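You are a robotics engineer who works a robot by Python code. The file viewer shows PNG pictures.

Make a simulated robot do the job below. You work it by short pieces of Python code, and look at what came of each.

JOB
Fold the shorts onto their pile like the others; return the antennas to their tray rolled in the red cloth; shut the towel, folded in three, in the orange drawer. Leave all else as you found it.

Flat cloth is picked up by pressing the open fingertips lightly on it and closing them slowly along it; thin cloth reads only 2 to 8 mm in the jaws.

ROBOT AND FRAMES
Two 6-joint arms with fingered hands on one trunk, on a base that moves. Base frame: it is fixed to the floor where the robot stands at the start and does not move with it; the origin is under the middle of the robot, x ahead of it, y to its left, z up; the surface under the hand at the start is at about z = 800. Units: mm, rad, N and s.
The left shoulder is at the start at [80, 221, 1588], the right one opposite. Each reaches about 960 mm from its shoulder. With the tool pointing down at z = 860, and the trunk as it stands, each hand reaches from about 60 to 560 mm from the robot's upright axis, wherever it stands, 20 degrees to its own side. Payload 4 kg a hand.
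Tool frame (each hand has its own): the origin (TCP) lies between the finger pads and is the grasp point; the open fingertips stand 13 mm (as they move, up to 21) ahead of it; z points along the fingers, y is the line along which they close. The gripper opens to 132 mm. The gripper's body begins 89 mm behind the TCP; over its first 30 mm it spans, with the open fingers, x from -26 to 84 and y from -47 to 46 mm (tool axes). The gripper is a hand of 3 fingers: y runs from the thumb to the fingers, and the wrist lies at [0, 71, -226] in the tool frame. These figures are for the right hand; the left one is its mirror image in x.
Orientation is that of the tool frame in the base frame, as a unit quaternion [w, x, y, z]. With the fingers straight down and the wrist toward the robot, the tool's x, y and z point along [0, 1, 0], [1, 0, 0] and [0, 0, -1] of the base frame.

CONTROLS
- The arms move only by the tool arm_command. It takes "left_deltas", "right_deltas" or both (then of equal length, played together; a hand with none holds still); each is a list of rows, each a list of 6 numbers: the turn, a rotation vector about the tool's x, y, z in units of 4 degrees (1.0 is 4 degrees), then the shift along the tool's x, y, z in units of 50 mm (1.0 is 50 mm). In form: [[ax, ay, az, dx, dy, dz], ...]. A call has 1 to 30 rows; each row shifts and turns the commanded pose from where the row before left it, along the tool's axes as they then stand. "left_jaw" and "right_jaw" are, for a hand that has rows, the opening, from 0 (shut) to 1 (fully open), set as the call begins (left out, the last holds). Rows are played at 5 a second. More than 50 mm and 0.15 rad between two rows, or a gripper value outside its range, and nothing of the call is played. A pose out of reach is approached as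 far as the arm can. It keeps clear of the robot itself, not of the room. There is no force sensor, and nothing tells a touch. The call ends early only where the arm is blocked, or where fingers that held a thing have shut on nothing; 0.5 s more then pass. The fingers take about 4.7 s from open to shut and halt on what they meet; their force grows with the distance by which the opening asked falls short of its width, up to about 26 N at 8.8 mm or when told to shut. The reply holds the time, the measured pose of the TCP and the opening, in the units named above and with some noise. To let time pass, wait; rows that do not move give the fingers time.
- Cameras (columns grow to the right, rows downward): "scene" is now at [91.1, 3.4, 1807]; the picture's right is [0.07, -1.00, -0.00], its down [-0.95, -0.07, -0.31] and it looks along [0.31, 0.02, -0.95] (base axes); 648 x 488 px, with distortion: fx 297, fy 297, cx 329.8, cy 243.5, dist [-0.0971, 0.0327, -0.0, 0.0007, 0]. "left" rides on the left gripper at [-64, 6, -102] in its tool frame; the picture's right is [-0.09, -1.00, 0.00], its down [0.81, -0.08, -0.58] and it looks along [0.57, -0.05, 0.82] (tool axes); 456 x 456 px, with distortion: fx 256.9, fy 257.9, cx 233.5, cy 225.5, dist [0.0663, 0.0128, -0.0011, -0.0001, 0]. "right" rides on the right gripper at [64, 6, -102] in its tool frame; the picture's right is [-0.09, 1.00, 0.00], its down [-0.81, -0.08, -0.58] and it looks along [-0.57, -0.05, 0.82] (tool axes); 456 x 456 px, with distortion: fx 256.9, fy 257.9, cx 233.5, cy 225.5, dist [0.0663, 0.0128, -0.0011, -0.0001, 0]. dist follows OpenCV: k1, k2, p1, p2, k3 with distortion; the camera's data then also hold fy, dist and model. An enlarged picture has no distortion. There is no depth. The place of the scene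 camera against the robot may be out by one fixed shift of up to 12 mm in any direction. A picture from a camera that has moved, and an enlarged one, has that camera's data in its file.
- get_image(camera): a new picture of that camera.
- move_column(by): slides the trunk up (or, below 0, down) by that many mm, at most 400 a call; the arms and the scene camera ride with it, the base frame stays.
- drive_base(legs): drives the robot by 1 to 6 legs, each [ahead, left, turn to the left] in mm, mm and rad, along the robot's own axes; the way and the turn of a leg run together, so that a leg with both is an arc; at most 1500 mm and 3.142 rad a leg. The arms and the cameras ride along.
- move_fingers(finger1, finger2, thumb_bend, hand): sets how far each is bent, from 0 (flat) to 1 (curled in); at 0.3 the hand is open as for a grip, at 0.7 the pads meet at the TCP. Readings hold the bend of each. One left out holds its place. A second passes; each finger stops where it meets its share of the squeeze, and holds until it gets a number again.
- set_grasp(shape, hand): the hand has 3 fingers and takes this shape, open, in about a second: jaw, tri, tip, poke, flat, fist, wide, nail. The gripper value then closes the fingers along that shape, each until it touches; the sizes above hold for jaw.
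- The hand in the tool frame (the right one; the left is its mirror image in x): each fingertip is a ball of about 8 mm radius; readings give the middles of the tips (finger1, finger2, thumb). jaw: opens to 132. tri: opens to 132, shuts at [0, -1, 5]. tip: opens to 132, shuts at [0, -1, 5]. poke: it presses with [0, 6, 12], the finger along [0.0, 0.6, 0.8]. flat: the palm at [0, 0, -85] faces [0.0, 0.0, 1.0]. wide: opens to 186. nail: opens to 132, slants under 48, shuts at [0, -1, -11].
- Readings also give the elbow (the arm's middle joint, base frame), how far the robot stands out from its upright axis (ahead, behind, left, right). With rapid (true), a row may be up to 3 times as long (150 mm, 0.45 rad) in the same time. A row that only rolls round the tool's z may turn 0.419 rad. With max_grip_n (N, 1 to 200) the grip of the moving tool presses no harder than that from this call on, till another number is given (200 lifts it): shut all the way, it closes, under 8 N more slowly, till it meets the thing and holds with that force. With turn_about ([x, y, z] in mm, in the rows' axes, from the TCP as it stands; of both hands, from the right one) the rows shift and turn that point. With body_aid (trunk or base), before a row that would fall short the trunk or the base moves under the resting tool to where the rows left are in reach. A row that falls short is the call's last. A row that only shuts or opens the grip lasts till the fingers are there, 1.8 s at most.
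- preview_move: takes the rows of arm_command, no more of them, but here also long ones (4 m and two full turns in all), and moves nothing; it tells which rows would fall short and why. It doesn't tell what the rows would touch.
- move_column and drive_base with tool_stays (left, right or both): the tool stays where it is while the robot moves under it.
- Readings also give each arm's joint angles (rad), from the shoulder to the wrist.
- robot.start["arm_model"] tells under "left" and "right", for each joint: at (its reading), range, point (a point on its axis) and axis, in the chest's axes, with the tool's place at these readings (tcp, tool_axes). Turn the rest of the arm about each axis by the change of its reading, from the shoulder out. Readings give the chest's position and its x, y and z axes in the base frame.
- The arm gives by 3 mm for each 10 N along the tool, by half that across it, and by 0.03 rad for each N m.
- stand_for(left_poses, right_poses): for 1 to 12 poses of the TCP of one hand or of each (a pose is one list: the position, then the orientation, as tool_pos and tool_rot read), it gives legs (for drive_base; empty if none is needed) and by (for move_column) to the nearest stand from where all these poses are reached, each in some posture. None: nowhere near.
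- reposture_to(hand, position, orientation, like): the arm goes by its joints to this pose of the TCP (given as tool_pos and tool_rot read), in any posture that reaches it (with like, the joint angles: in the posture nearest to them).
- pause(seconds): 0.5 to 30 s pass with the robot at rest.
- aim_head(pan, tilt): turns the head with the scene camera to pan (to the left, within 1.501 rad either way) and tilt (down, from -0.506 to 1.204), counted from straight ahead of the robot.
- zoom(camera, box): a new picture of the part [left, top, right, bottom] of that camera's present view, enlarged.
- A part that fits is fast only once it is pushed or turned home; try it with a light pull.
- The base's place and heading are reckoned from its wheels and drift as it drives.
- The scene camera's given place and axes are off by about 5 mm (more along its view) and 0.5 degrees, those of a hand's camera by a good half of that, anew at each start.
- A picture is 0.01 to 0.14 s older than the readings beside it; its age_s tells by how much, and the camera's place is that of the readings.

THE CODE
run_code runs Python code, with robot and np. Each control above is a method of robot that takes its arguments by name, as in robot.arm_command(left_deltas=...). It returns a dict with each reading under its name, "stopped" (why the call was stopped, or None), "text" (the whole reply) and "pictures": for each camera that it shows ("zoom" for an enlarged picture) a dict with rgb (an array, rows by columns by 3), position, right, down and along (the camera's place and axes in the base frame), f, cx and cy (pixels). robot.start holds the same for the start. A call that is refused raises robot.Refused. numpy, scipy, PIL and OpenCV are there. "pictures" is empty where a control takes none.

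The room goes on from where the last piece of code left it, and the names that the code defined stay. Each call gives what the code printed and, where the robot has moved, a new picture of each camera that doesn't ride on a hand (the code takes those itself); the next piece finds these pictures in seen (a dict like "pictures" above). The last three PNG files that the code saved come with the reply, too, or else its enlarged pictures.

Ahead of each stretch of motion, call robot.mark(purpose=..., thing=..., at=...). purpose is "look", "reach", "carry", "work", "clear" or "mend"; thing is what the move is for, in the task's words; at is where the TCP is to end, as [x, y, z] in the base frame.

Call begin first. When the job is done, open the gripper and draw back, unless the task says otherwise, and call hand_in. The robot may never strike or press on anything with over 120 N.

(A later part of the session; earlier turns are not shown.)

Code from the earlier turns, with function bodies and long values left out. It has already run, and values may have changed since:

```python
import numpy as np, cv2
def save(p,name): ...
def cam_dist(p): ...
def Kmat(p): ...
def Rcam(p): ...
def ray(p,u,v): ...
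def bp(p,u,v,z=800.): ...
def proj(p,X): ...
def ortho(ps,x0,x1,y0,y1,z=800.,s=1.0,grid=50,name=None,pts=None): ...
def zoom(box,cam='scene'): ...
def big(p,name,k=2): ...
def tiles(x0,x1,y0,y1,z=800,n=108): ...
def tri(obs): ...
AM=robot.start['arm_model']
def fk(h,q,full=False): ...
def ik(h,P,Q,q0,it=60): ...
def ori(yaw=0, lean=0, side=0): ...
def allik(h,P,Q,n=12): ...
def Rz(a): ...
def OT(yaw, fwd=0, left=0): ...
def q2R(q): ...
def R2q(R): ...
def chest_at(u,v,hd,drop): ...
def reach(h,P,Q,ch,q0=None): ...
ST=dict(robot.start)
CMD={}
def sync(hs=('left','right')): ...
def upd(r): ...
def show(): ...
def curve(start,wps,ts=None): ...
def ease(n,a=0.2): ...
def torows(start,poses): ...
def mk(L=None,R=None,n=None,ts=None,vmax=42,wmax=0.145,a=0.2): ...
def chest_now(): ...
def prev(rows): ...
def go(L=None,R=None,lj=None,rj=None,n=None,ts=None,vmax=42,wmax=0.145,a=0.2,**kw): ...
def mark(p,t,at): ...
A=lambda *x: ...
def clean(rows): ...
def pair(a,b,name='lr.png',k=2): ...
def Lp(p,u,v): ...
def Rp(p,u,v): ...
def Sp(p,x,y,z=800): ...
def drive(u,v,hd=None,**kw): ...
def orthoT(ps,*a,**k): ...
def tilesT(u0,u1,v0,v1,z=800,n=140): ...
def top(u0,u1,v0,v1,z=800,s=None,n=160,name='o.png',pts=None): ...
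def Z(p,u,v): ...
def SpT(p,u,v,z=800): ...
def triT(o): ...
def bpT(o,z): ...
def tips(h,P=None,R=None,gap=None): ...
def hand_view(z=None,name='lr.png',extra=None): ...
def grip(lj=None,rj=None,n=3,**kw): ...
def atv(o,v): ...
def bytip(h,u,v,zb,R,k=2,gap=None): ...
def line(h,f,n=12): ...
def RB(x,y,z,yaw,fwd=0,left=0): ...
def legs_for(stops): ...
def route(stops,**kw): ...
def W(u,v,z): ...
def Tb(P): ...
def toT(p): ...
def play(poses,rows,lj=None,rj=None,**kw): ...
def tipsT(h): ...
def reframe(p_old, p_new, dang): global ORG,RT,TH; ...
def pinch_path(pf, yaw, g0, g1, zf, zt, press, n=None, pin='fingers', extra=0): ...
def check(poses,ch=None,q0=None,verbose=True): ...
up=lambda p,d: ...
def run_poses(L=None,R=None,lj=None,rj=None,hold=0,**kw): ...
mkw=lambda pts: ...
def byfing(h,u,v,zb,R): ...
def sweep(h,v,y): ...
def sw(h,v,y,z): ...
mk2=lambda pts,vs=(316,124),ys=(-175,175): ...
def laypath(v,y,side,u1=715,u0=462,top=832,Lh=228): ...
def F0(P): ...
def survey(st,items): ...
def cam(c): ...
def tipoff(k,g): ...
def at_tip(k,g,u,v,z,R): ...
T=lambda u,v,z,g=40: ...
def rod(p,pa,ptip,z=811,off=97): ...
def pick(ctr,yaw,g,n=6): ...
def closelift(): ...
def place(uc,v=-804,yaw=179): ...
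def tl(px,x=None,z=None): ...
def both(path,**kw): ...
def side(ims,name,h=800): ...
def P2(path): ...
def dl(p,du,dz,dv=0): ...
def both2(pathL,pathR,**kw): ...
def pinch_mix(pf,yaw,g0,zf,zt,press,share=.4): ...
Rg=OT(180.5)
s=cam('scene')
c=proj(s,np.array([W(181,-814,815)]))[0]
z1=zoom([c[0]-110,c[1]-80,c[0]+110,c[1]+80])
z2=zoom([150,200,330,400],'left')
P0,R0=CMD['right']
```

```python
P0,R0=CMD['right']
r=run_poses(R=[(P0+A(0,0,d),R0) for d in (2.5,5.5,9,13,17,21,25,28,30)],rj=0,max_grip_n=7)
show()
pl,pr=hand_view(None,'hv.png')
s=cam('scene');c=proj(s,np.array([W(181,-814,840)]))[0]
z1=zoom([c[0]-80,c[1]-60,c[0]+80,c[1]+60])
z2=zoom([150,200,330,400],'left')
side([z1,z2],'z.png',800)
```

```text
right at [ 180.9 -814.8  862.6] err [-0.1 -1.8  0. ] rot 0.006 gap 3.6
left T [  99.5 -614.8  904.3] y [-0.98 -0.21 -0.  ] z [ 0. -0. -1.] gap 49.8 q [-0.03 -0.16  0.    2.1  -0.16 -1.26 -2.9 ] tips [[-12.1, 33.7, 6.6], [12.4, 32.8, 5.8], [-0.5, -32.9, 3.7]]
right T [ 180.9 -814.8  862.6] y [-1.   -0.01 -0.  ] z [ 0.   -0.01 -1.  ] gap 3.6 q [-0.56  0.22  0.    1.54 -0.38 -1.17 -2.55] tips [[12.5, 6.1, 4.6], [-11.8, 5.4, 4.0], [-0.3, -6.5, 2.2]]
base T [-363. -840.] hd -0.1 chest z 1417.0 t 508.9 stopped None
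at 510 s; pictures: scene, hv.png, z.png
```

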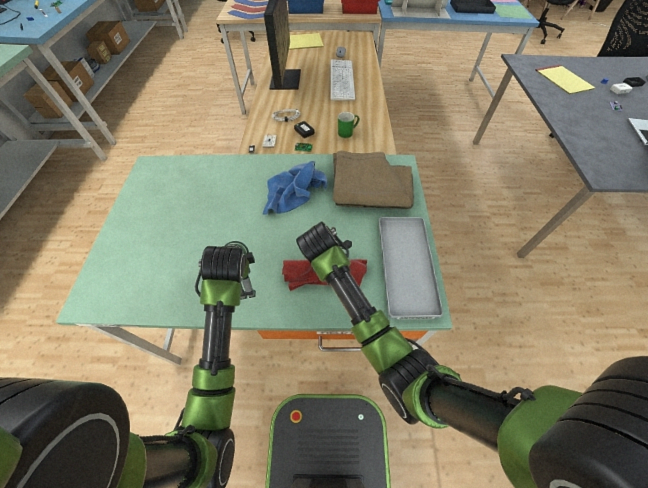

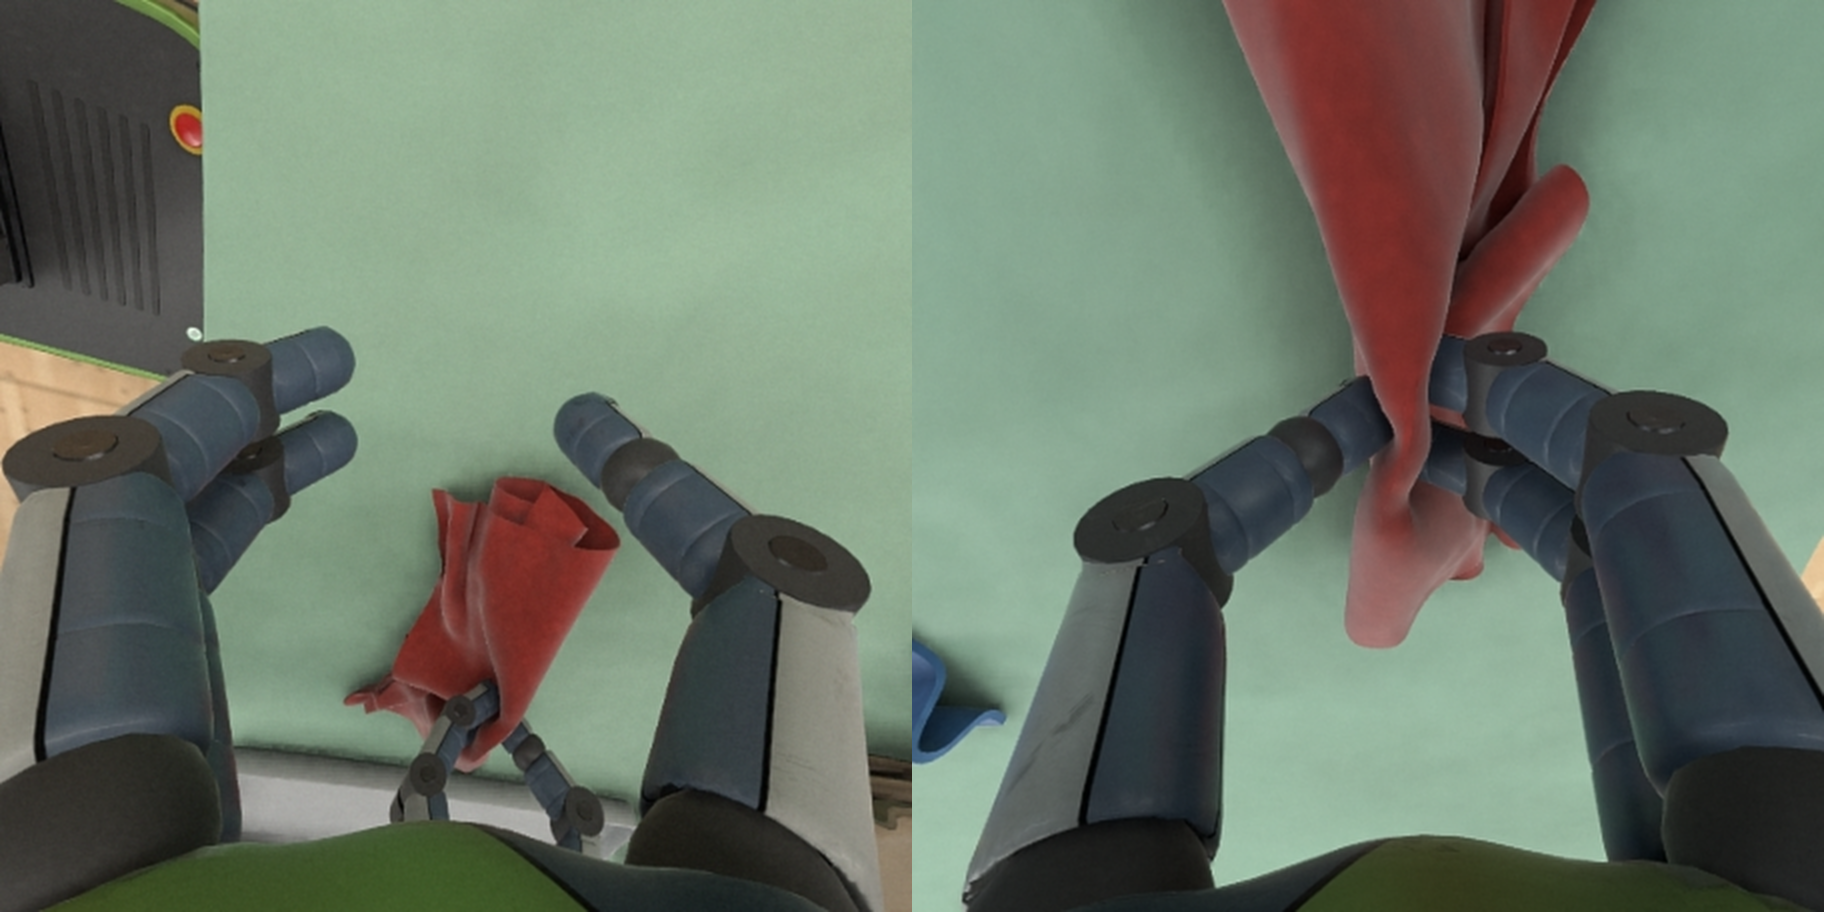

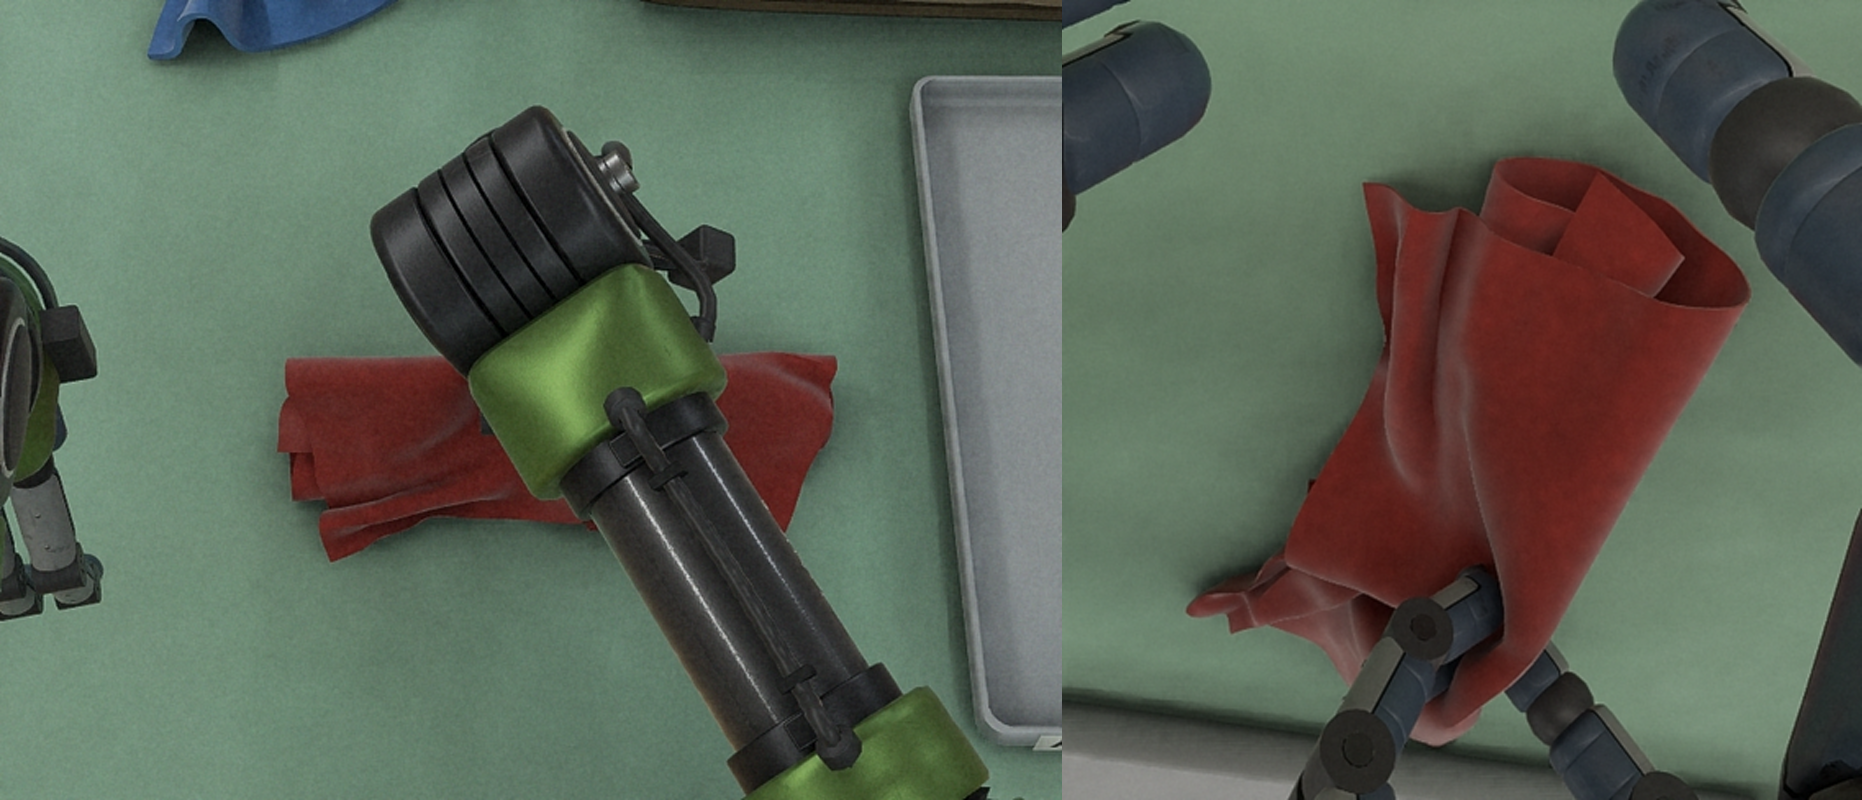

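```python
z1=zoom([205,220,320,335],'left')
z2=zoom([150,0,380,230],'right')
def brighten(p,g=0.7):
    a=(255*(p['rgb']/255.)**g).astype(np.uint8); return {'rgb':a}
side([brighten(z1),brighten(z2)],'z.png',950)
s=cam('scene');c=proj(s,np.array([W(181,-710,820),W(181,-940,820)]))
z3=zoom([c[0][0]-25,c[0][1]-25,c[0][0]+25,c[0][1]+25]);z4=zoom([c[1][0]-25,c[1][1]-25,c[1][0]+25,c[1][1]+25])
side([brighten(z3),brighten(z4)],'z2.png',800)
print(z1['rgb'].shape,z3['rgb'].shape)
```

```text
(456, 456, 3) (488, 648, 3)
at 510 s; pictures: z.png
```

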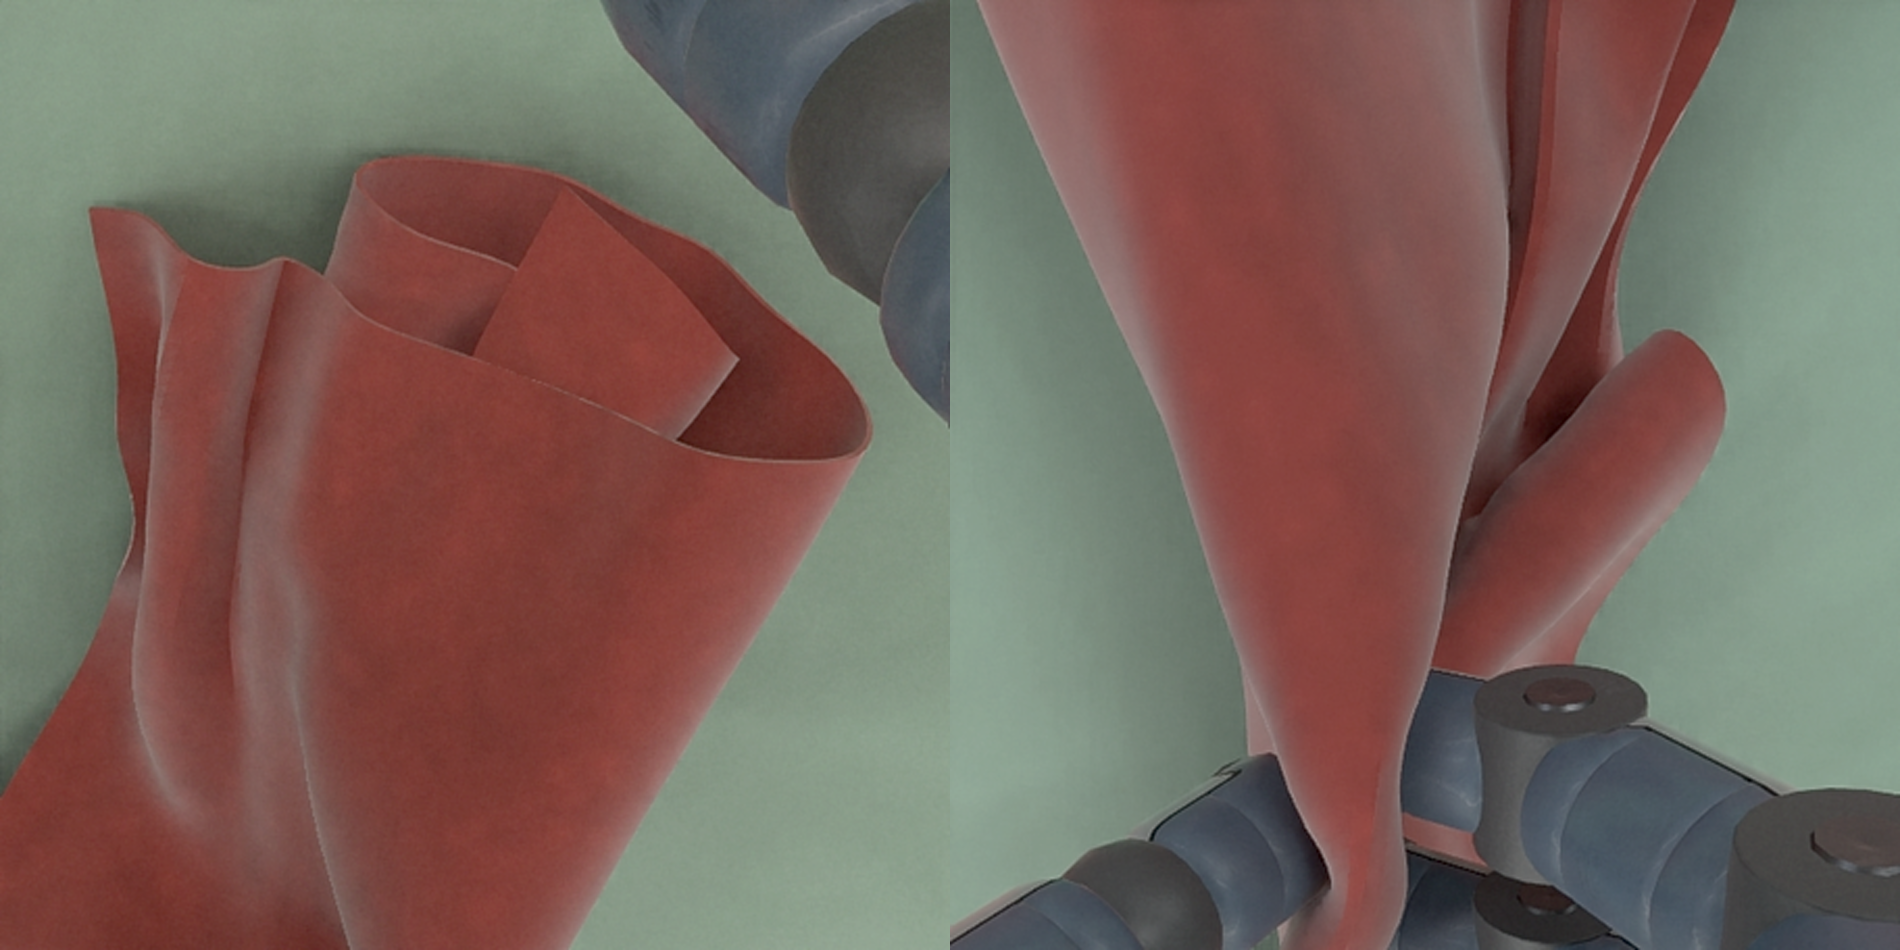

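```python
print(np.array(AM['left']['range']).round(2).tolist()); print(np.array(AM['right']['range']).round(2).tolist())
def tryreach(st,h,P,R):
    ch=chest_at(*st); best=None; rg=np.array(AM[h]['range']); sg=1 if h=='right' else -1
    for q0 in ([0,.3*sg,0,1.5,-.4,-1.3,-2.3],[0,.3*sg,0,1.5,0,-1.3,-1.2],[0,.3*sg,0,1.5,0,-1.3,0],[-.5,0,0,1.2,0,-1.,1.]):
        q,e=reach(h,P,R,ch,np.array(q0,float)); mg=np.delete(np.minimum(q-rg[:,0],rg[:,1]-q),2)
        if best is None or (e,-mg.min())<(best[1]-.5,-best[2]): best=(q,e,mg.min(),mg.argmin())
    return 'e%.0f m%.2f(%d)'%(best[1],best[2],best[3])
for drop in (170,80,0):
  for st in [(-364,-1000,0,drop),(-280,-1000,0,drop)]:
    print(st)
    print(' CW  L start',[tryreach(st,'left',W(181,-780,z),OT(y)) for y in (0,-15,-30) for z in (814,880)])
    print(' CW  L end  ',[tryreach(st,'left',W(253,-1093,z),OT(-90)) for z in (820,900)],' R end',[tryreach(st,'right',W(91,-1093,z),OT(90)) for z in (820,900)],'R start',tryreach(st,'right',W(181,-942,814),OT(180)))
    print(' CCW R start',[tryreach(st,'right',W(181,-942,z),OT(y)) for y in (0,15,30) for z in (814,880)])
    print(' CCW L end  ',[tryreach(st,'left',W(161,-1093,z),OT(-90)) for z in (820,900)],' R end',[tryreach(st,'right',W(323,-1093,z),OT(90)) for z in (820,900)],'L start',tryreach(st,'left',W(181,-780,814),OT(-175)))
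side([brighten(z3),brighten(z4)],'z2.png',700)
```

```text
[[-1.87, 1.87], [-1.15, 2.16], [0.0, 0.0], [0.03, 2.57], [-2.86, 2.86], [-2.01, 2.01], [-3.0, 3.0]]
[[-1.87, 1.87], [-1.15, 2.16], [0.0, 0.0], [0.03, 2.57], [-2.86, 2.86], [-2.01, 2.01], [-3.0, 3.0]]
(-364, -1000, 0, 170)
 CW  L start ['e89 m0.00(4)', 'e189 m0.00(4)', 'e81 m0.00(4)', 'e175 m0.00(4)', 'e59 m0.00(4)', 'e141 m0.00(4)']
 CW  L end   ['e31 m0.26(4)', 'e0 m0.24(4)']  R end ['e0 m0.05(4)', 'e50 m0.00(4)'] R start e0 m0.60(5)
 CCW R start ['e0 m0.09(4)', 'e65 m0.00(4)', 'e0 m0.09(4)', 'e86 m0.00(4)', 'e0 m0.10(4)', 'e94 m0.00(4)']
 CCW L end   ['e0 m0.14(4)', 'e33 m0.00(4)']  R end ['e18 m0.43(2)', 'e0 m0.29(4)'] L start e7 m0.00(5)
(-280, -1000, 0, 170)
 CW  L start ['e142 m0.00(4)', 'e253 m0.00(4)', 'e131 m0.00(4)', 'e233 m0.00(4)', 'e103 m0.00(4)', 'e188 m0.00(4)']
 CW  L end   ['e0 m0.16(4)', 'e26 m0.00(4)']  R end ['e16 m0.00(4)', 'e90 m0.00(4)'] R start e0 m0.69(5)
 CCW R start ['e39 m0.00(4)', 'e116 m0.00(4)', 'e65 m0.00(4)', 'e154 m0.00(4)', 'e79 m0.00(4)', 'e177 m0.00(4)']
 CCW L end   ['e16 m0.00(4)', 'e97 m0.00(4)']  R end ['e0 m0.27(4)', 'e0 m0.07(4)'] L start e6 m0.00(5)
(-364, -1000, 0, 80)
 CW  L start ['e0 m0.16(4)', 'e54 m0.00(4)', 'e0 m0.16(4)', 'e47 m0.00(4)', 'e0 m0.18(4)', 'e28 m0.00(4)']
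 CW  L end   ['e79 m0.37(4)', 'e36 m0.27(4)']  R end ['e0 m0.27(4)', 'e0 m0.07(4)'] R start e0 m0.78(5)
 CCW R start ['e42 m0.24(4)', 'e3 m0.12(2)', 'e42 m0.16(4)', 'e9 m0.12(4)', 'e47 m0.14(4)', 'e12 m0.12(4)']
 CCW L end   ['e25 m0.37(4)', 'e0 m0.18(4)']  R end ['e61 m0.54(4)', 'e23 m0.41(2)'] L start e0 m0.01(5)
(-280, -1000, 0, 80)
 CW  L start ['e16 m0.00(4)', 'e107 m0.00(4)', 'e10 m0.00(4)', 'e98 m0.00(4)', 'e0 m0.02(4)', 'e73 m0.00(4)']
 CW  L end   ['e27 m0.35(4)', 'e0 m0.20(4)']  R end ['e0 m0.18(4)', 'e7 m0.00(4)'] R start e0 m0.85(5)
 CCW R start ['e0 m0.24(4)', 'e10 m0.00(4)', 'e0 m0.22(4)', 'e32 m0.00(4)', 'e0 m0.22(4)', 'e43 m0.00(4)']
 CCW L end   ['e0 m0.26(4)', 'e6 m0.00(4)']  R end ['e3 m0.12(2)', 'e0 m0.30(4)'] L start e0 m0.01(5)
(-364, -1000, 0, 0)
 CW  L start ['e44 m0.32(4)', 'e0 m0.27(4)', 'e43 m0.34(4)', 'e0 m0.26(4)', 'e39 m0.38(4)', 'e0 m0.27(4)']
 CW  L end   ['e127 m0.16(2)', 'e79 m0.37(4)']  R end ['e0 m0.52(4)', 'e0 m0.27(4)'] R start e13 m0.01(2)
 CCW R start ['e93 m0.34(4)', 'e51 m0.27(4)', 'e95 m0.26(4)', 'e52 m0.17(4)', 'e98 m0.27(4)', 'e56 m0.17(4)']
 CCW L end   ['e72 m0.44(4)', 'e25 m0.37(4)']  R end ['e117 m0.40(2)', 'e61 m0.54(4)'] L start e0 m0.08(5)
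(-280, -1000, 0, 0)
 CW  L start ['e0 m0.31(4)', 'e0 m0.01(4)', 'e0 m0.32(4)', 'e0 m0.02(4)', 'e0 m0.34(4)', 'e0 m0.06(4)']
 CW  L end   ['e77 m0.44(4)', 'e27 m0.35(4)']  R end ['e0 m0.40(4)', 'e0 m0.18(4)'] R start e0 m0.78(2)
 CCW R start ['e43 m0.40(2)', 'e0 m0.33(4)', 'e48 m0.35(4)', 'e1 m0.18(2)', 'e44 m0.28(4)', 'e4 m0.10(2)']
 CCW L end   ['e34 m0.44(2)', 'e0 m0.26(4)']  R end ['e57 m0.45(2)', 'e3 m0.12(2)'] L start e0 m0.07(5)
at 510 s; pictures: z2.png
```

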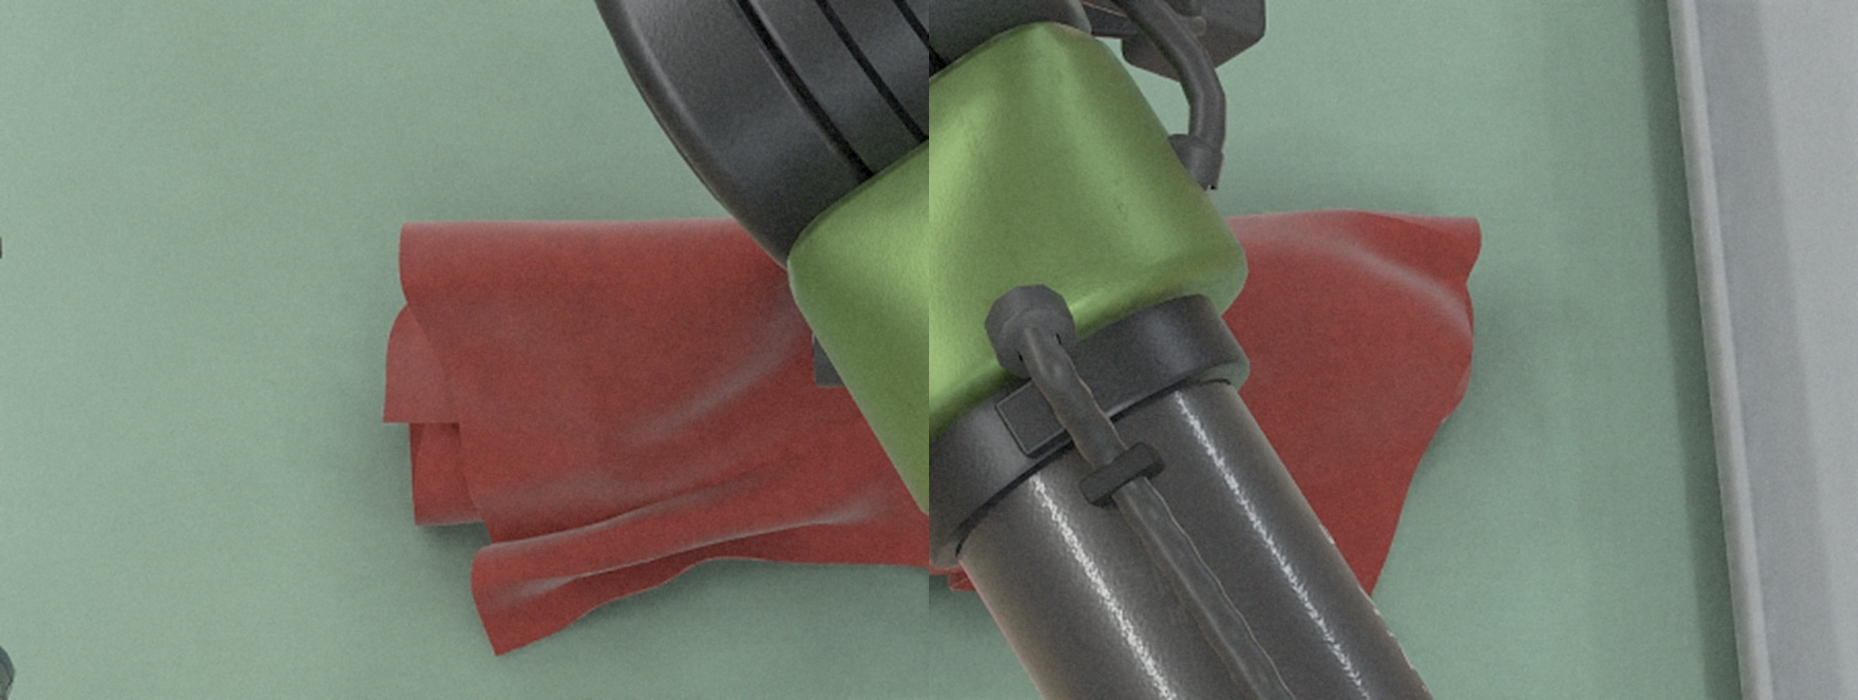

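```python
s=cam('scene')
print('gray leg foot',bpT((s,519,257),0),'top corner',bpT((s,591,190),760), 'other leg',bpT((s,474,144),0))
print({k:v for k,v in ST.items() if 'stand' in k or 'ahead' in k})
mark('mend','red cloth roll: lay the outer layer back',W(166,-813,836))
go(R=[(W(174,-813,850),Rg),(W(164,-813,835),Rg)],n=7)
grip(rj=45,n=2,max_grip_n=200)
mark('reach','right end of the red cloth roll',W(178,-942,885))
go(R=[(W(164,-816,872),Rg),(W(172,-870,893),Rg),(W(178,-940,890),Rg)],rj=100,vmax=30)
pl,pr=hand_view(801,'hv.png')
t=top(40,300,-1040,-640,z=810,s=4,name='o.png')
```

```text
gray leg foot [  695.3 -2097.6     0. ] top corner [  591.9 -1969.3   760. ] other leg [ 1832.6 -2099.7     0. ]
{'stands out': [600.0, 290.0, 310.0, 320.0]}
right at [ 164.6 -814.7  837.1] err [ 0.6 -1.7  2.1] rot 0.008 gap 3.4
right at [ 177.2 -941.5  890.4] err [-0.8 -1.5  0.4] rot 0.002 gap 100.8
at 515 s; pictures: scene, hv.png, o.png
```

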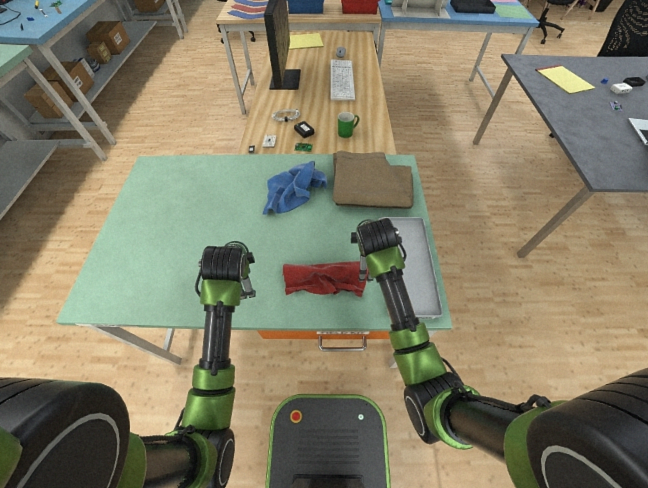

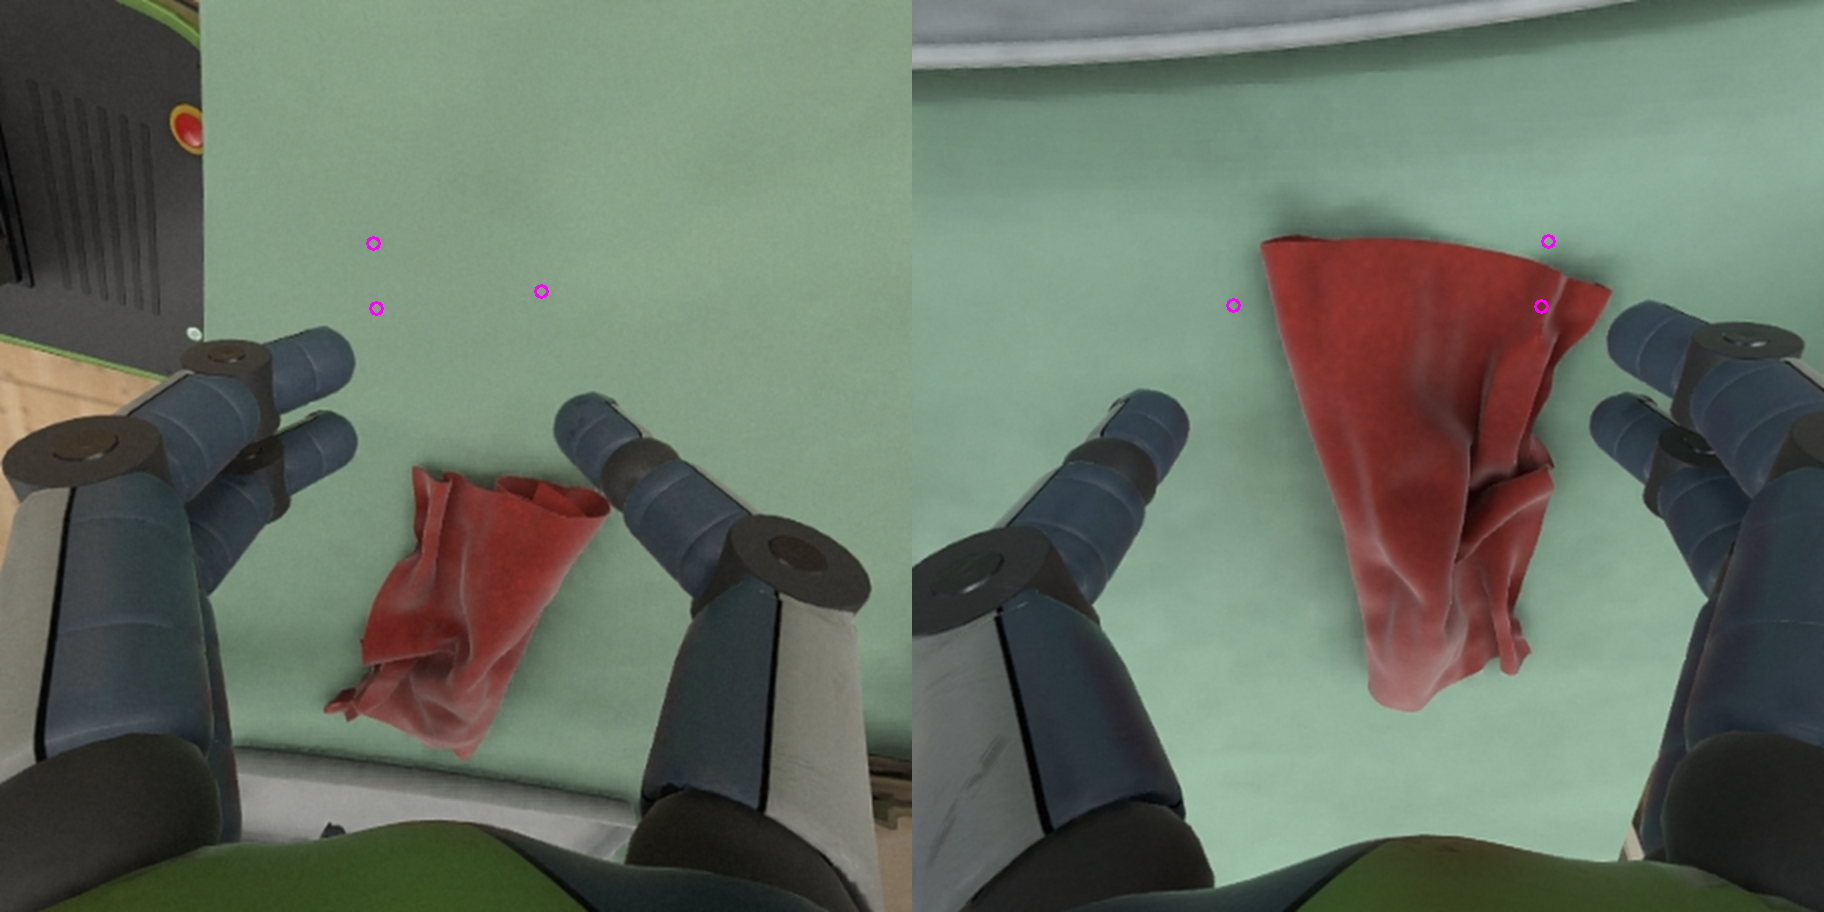

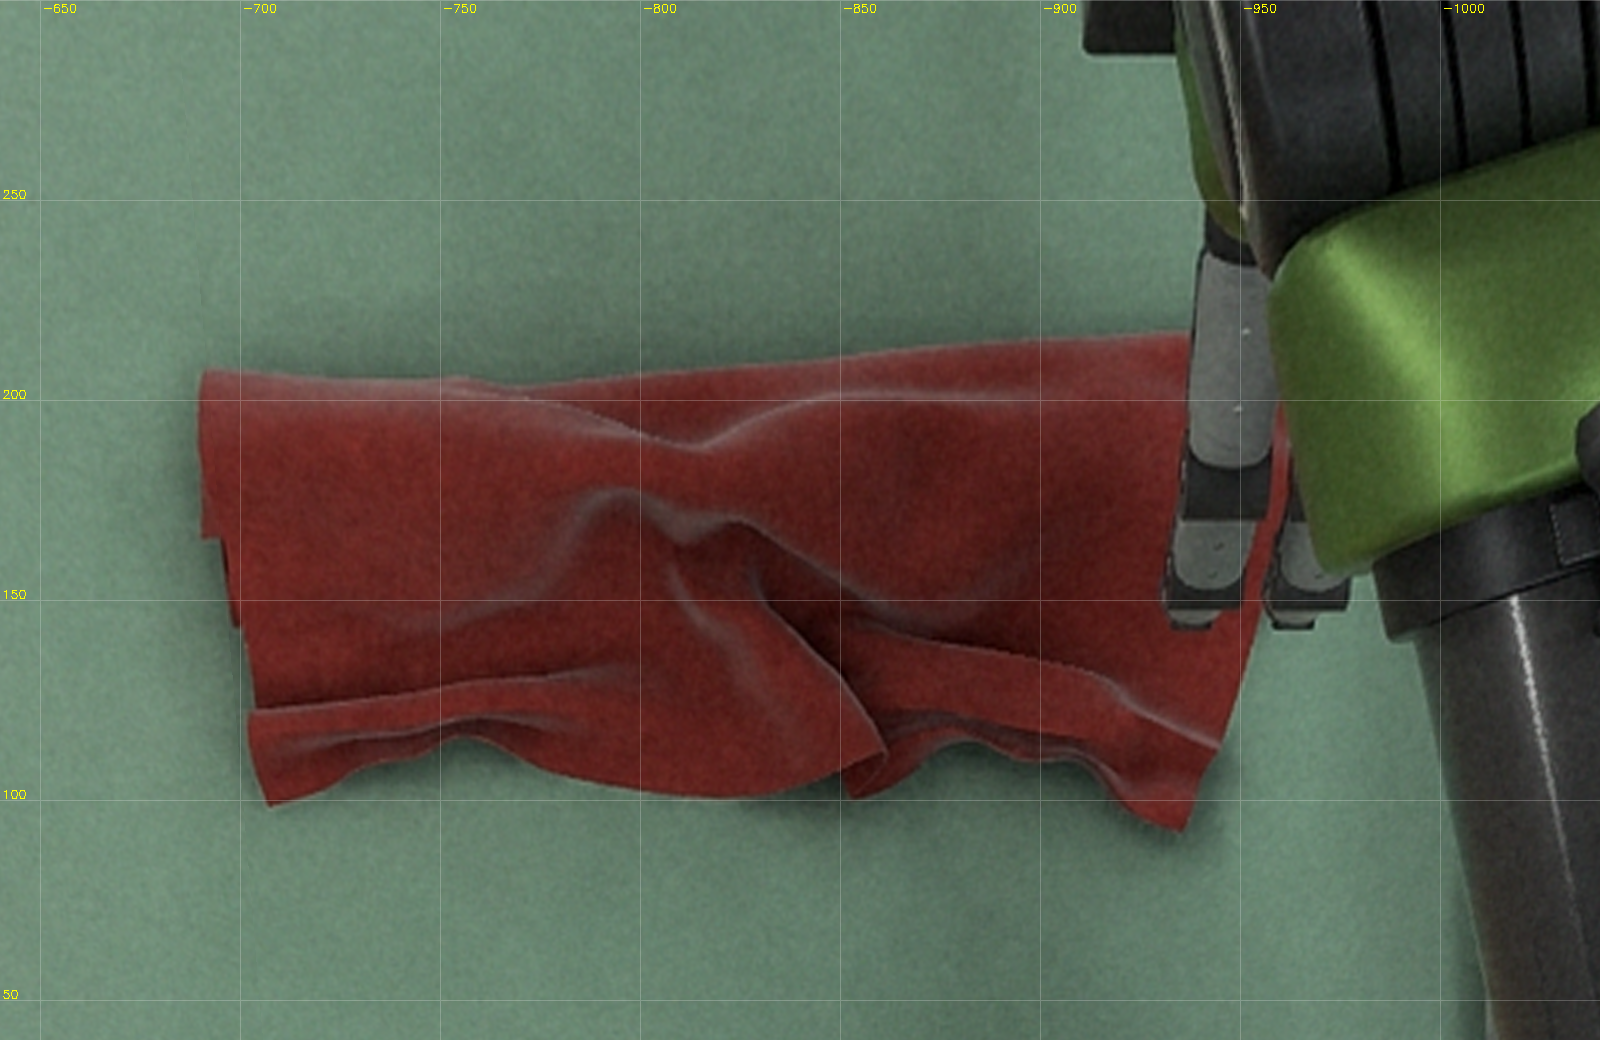

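```python
print([bpT(Rp(pr,x,y),z) for x,y,z in [(1262,243,812),(1320,238,815),(1400,240,822),(1480,252,818),(1565,275,812),(1610,290,805),(1420,360,825)]])
mark('reach','right end of the red cloth roll',W(179,-939,814))
go(R=[(W(179,-938.5,850),Rg),(W(179,-938.5,813.5),Rg)],rj=90,vmax=22)
pl,pr=hand_view(None,'hv0.png')
r=grip(rj=42,n=1,max_grip_n=12)
show()
pl,pr=hand_view(None,'hv.png')
```

```text
[array([ 217.7, -964.3,  812. ]), array([ 197.9, -965. ,  815. ]), array([ 172. , -963.9,  822. ]), array([ 146.2, -957. ,  818. ]), array([ 116.1, -945. ,  812. ]), array([  97.2, -935.8,  805. ]), array([ 167.3, -924.2,  825. ])]
right at [ 179.5 -940.2  814.5] err [ 0.5 -1.7  1. ] rot 0.004 gap 89.9
left T [  99.4 -615.1  904.5] y [-0.98 -0.21 -0.  ] z [ 0. -0. -1.] gap 49.8 q [-0.03 -0.16  0.    2.1  -0.16 -1.26 -2.9 ] tips [[-12.1, 33.7, 6.6], [12.4, 32.8, 5.8], [-0.5, -32.9, 3.7]]
right T [ 179.3 -940.4  813.8] y [-1.   -0.01 -0.  ] z [ 0. -0. -1.] gap 32.5 q [-0.3   0.07  0.    1.6  -0.23 -1.   -2.79] tips [[11.5, 21.1, 3.9], [-12.0, 24.9, 3.7], [-0.7, -21.1, 2.3]]
base T [-363. -840.] hd -0.1 chest z 1417.0 t 518.2 stopped None
at 519 s; pictures: scene, hv0.png, hv.png
```

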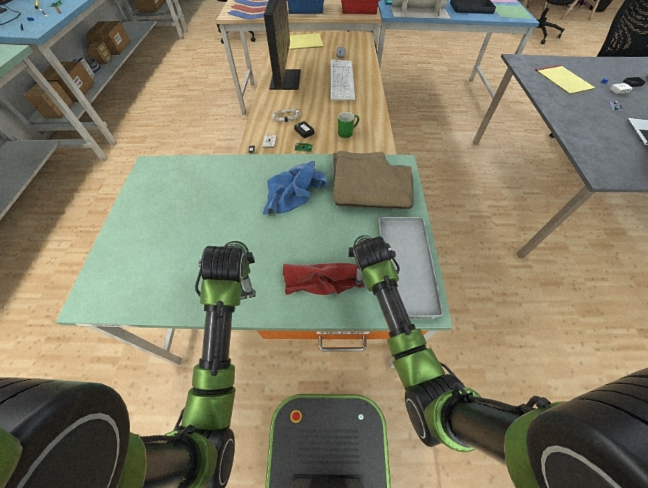

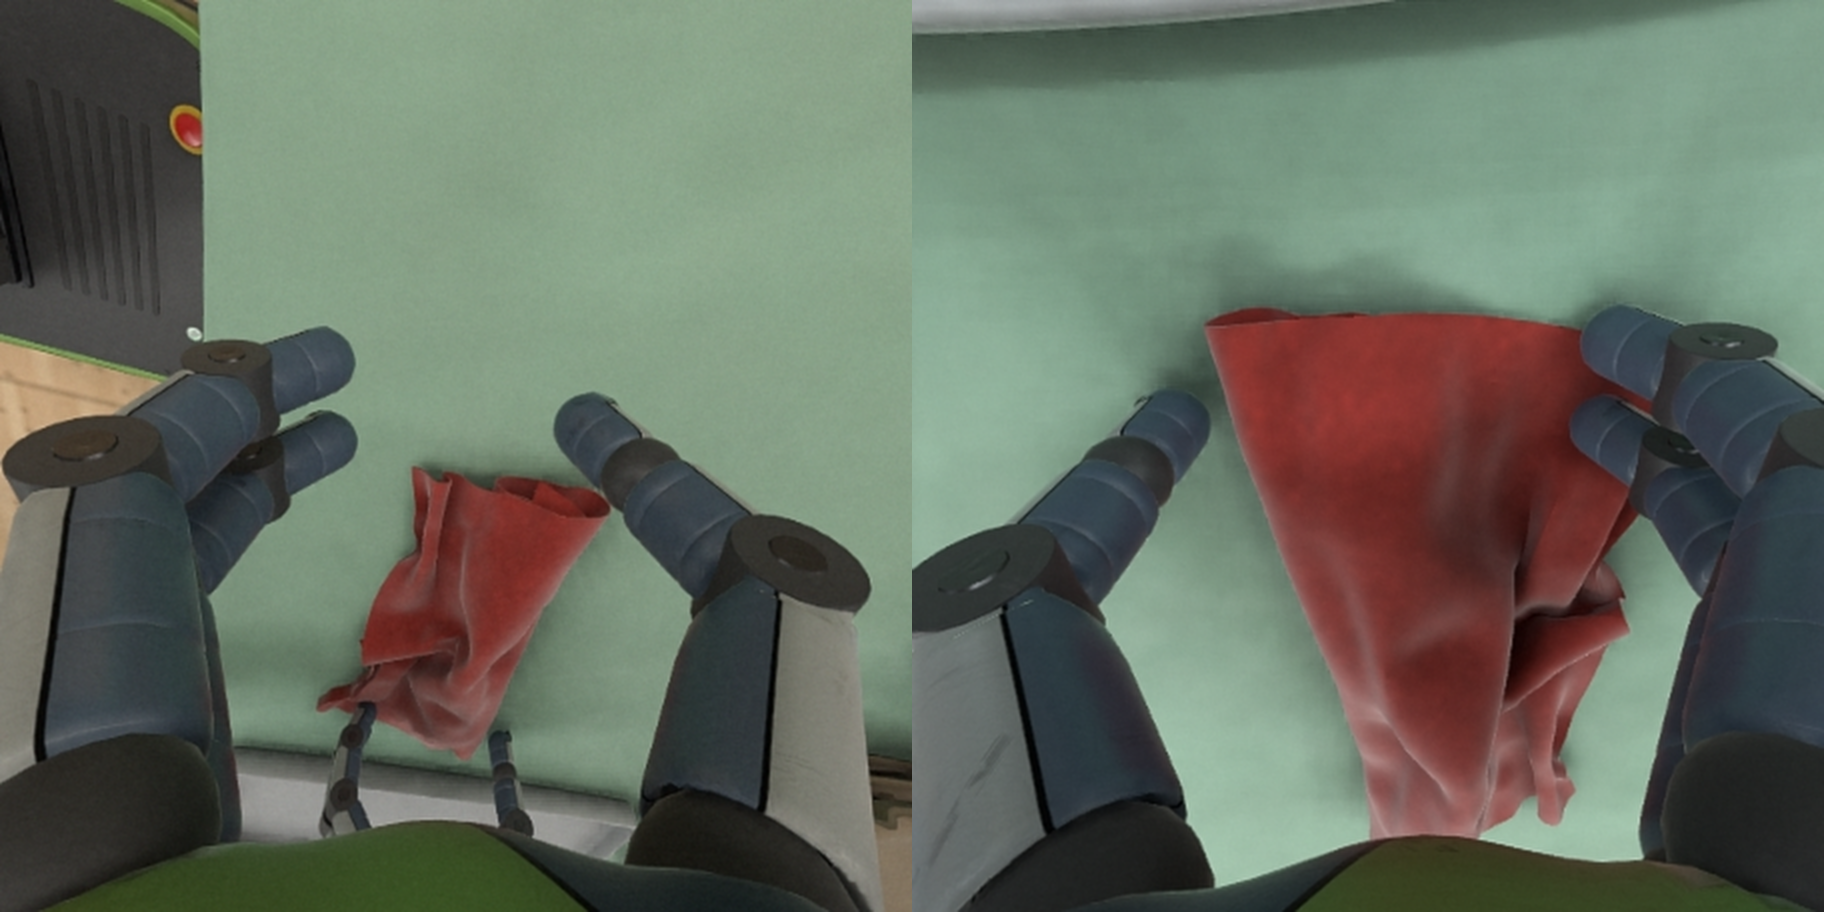

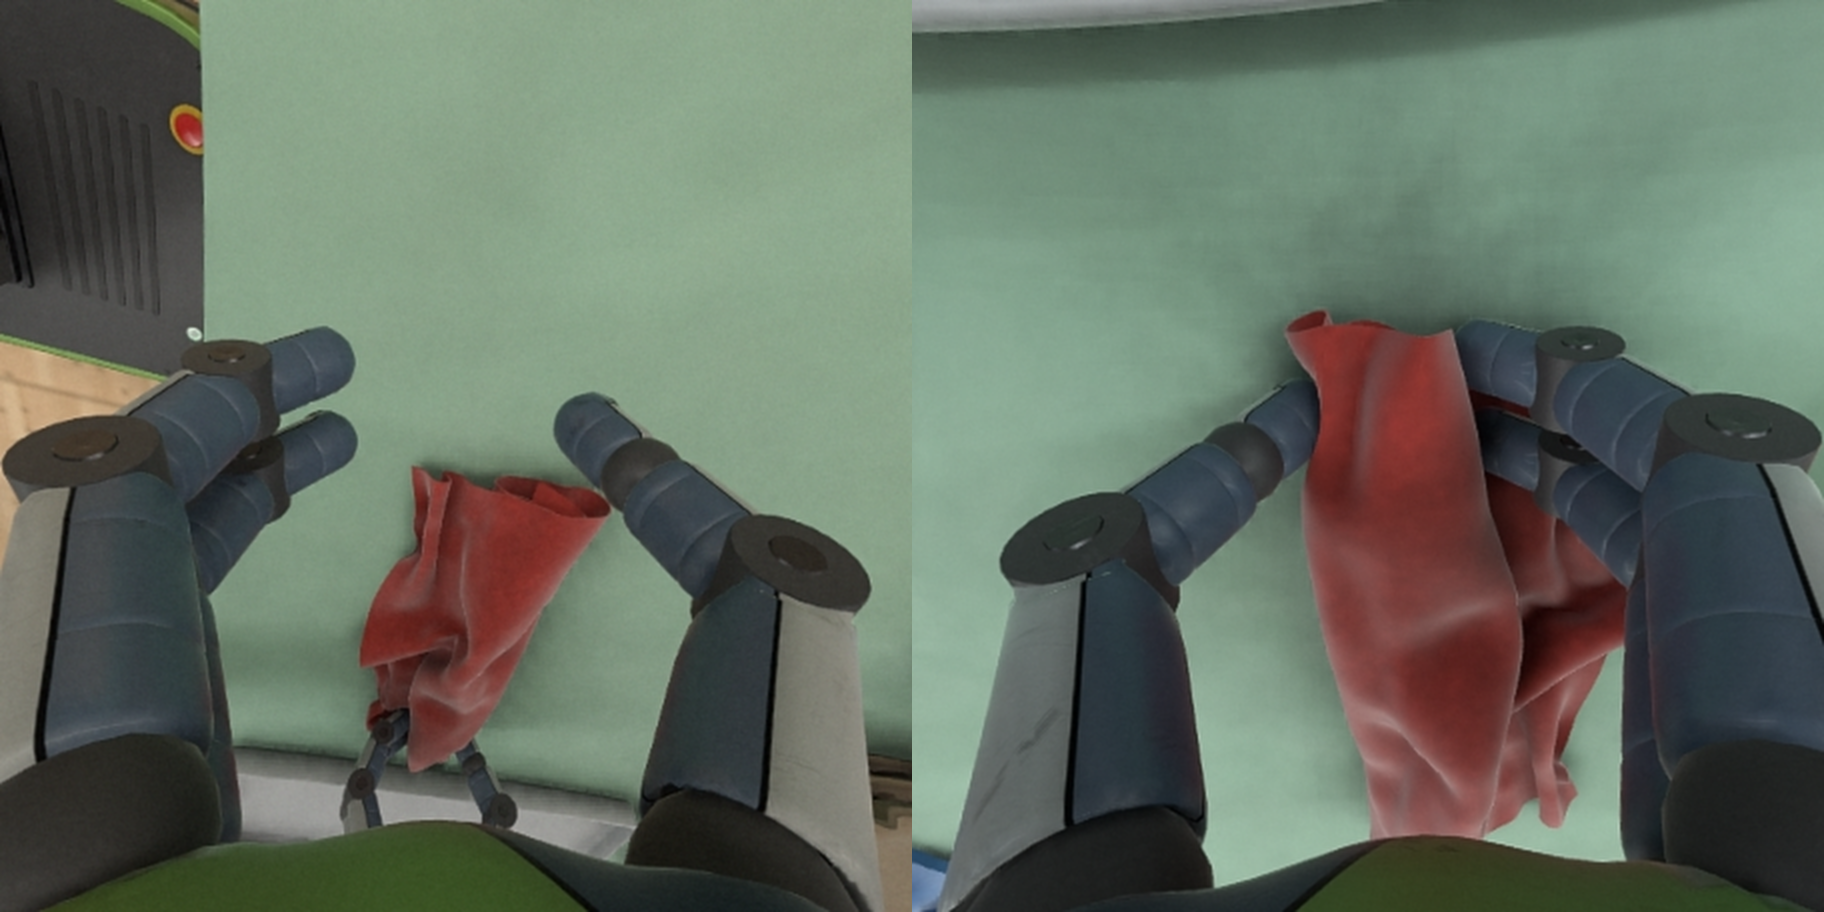

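```python
r=grip(rj=0,n=2,max_grip_n=10)
show()
pl,pr=hand_view(None,'hv.png')
```

```text
left T [  99.4 -615.1  904.4] y [-0.98 -0.21 -0.  ] z [ 0. -0. -1.] gap 49.8 q [-0.03 -0.16  0.    2.1  -0.16 -1.26 -2.9 ] tips [[-12.1, 33.7, 6.6], [12.4, 32.8, 5.8], [-0.5, -32.9, 3.7]]
right T [ 179.3 -940.4  813.6] y [-1.   -0.01 -0.  ] z [ 0. -0. -1.] gap 15.1 q [-0.3   0.07  0.    1.6  -0.23 -1.   -2.79] tips [[10.9, 10.9, 3.0], [-12.3, 14.4, 2.8], [-0.3, -8.4, 1.5]]
base T [-363. -840.] hd -0.1 chest z 1417.0 t 524.0 stopped None
at 524 s; pictures: scene, hv.png
```

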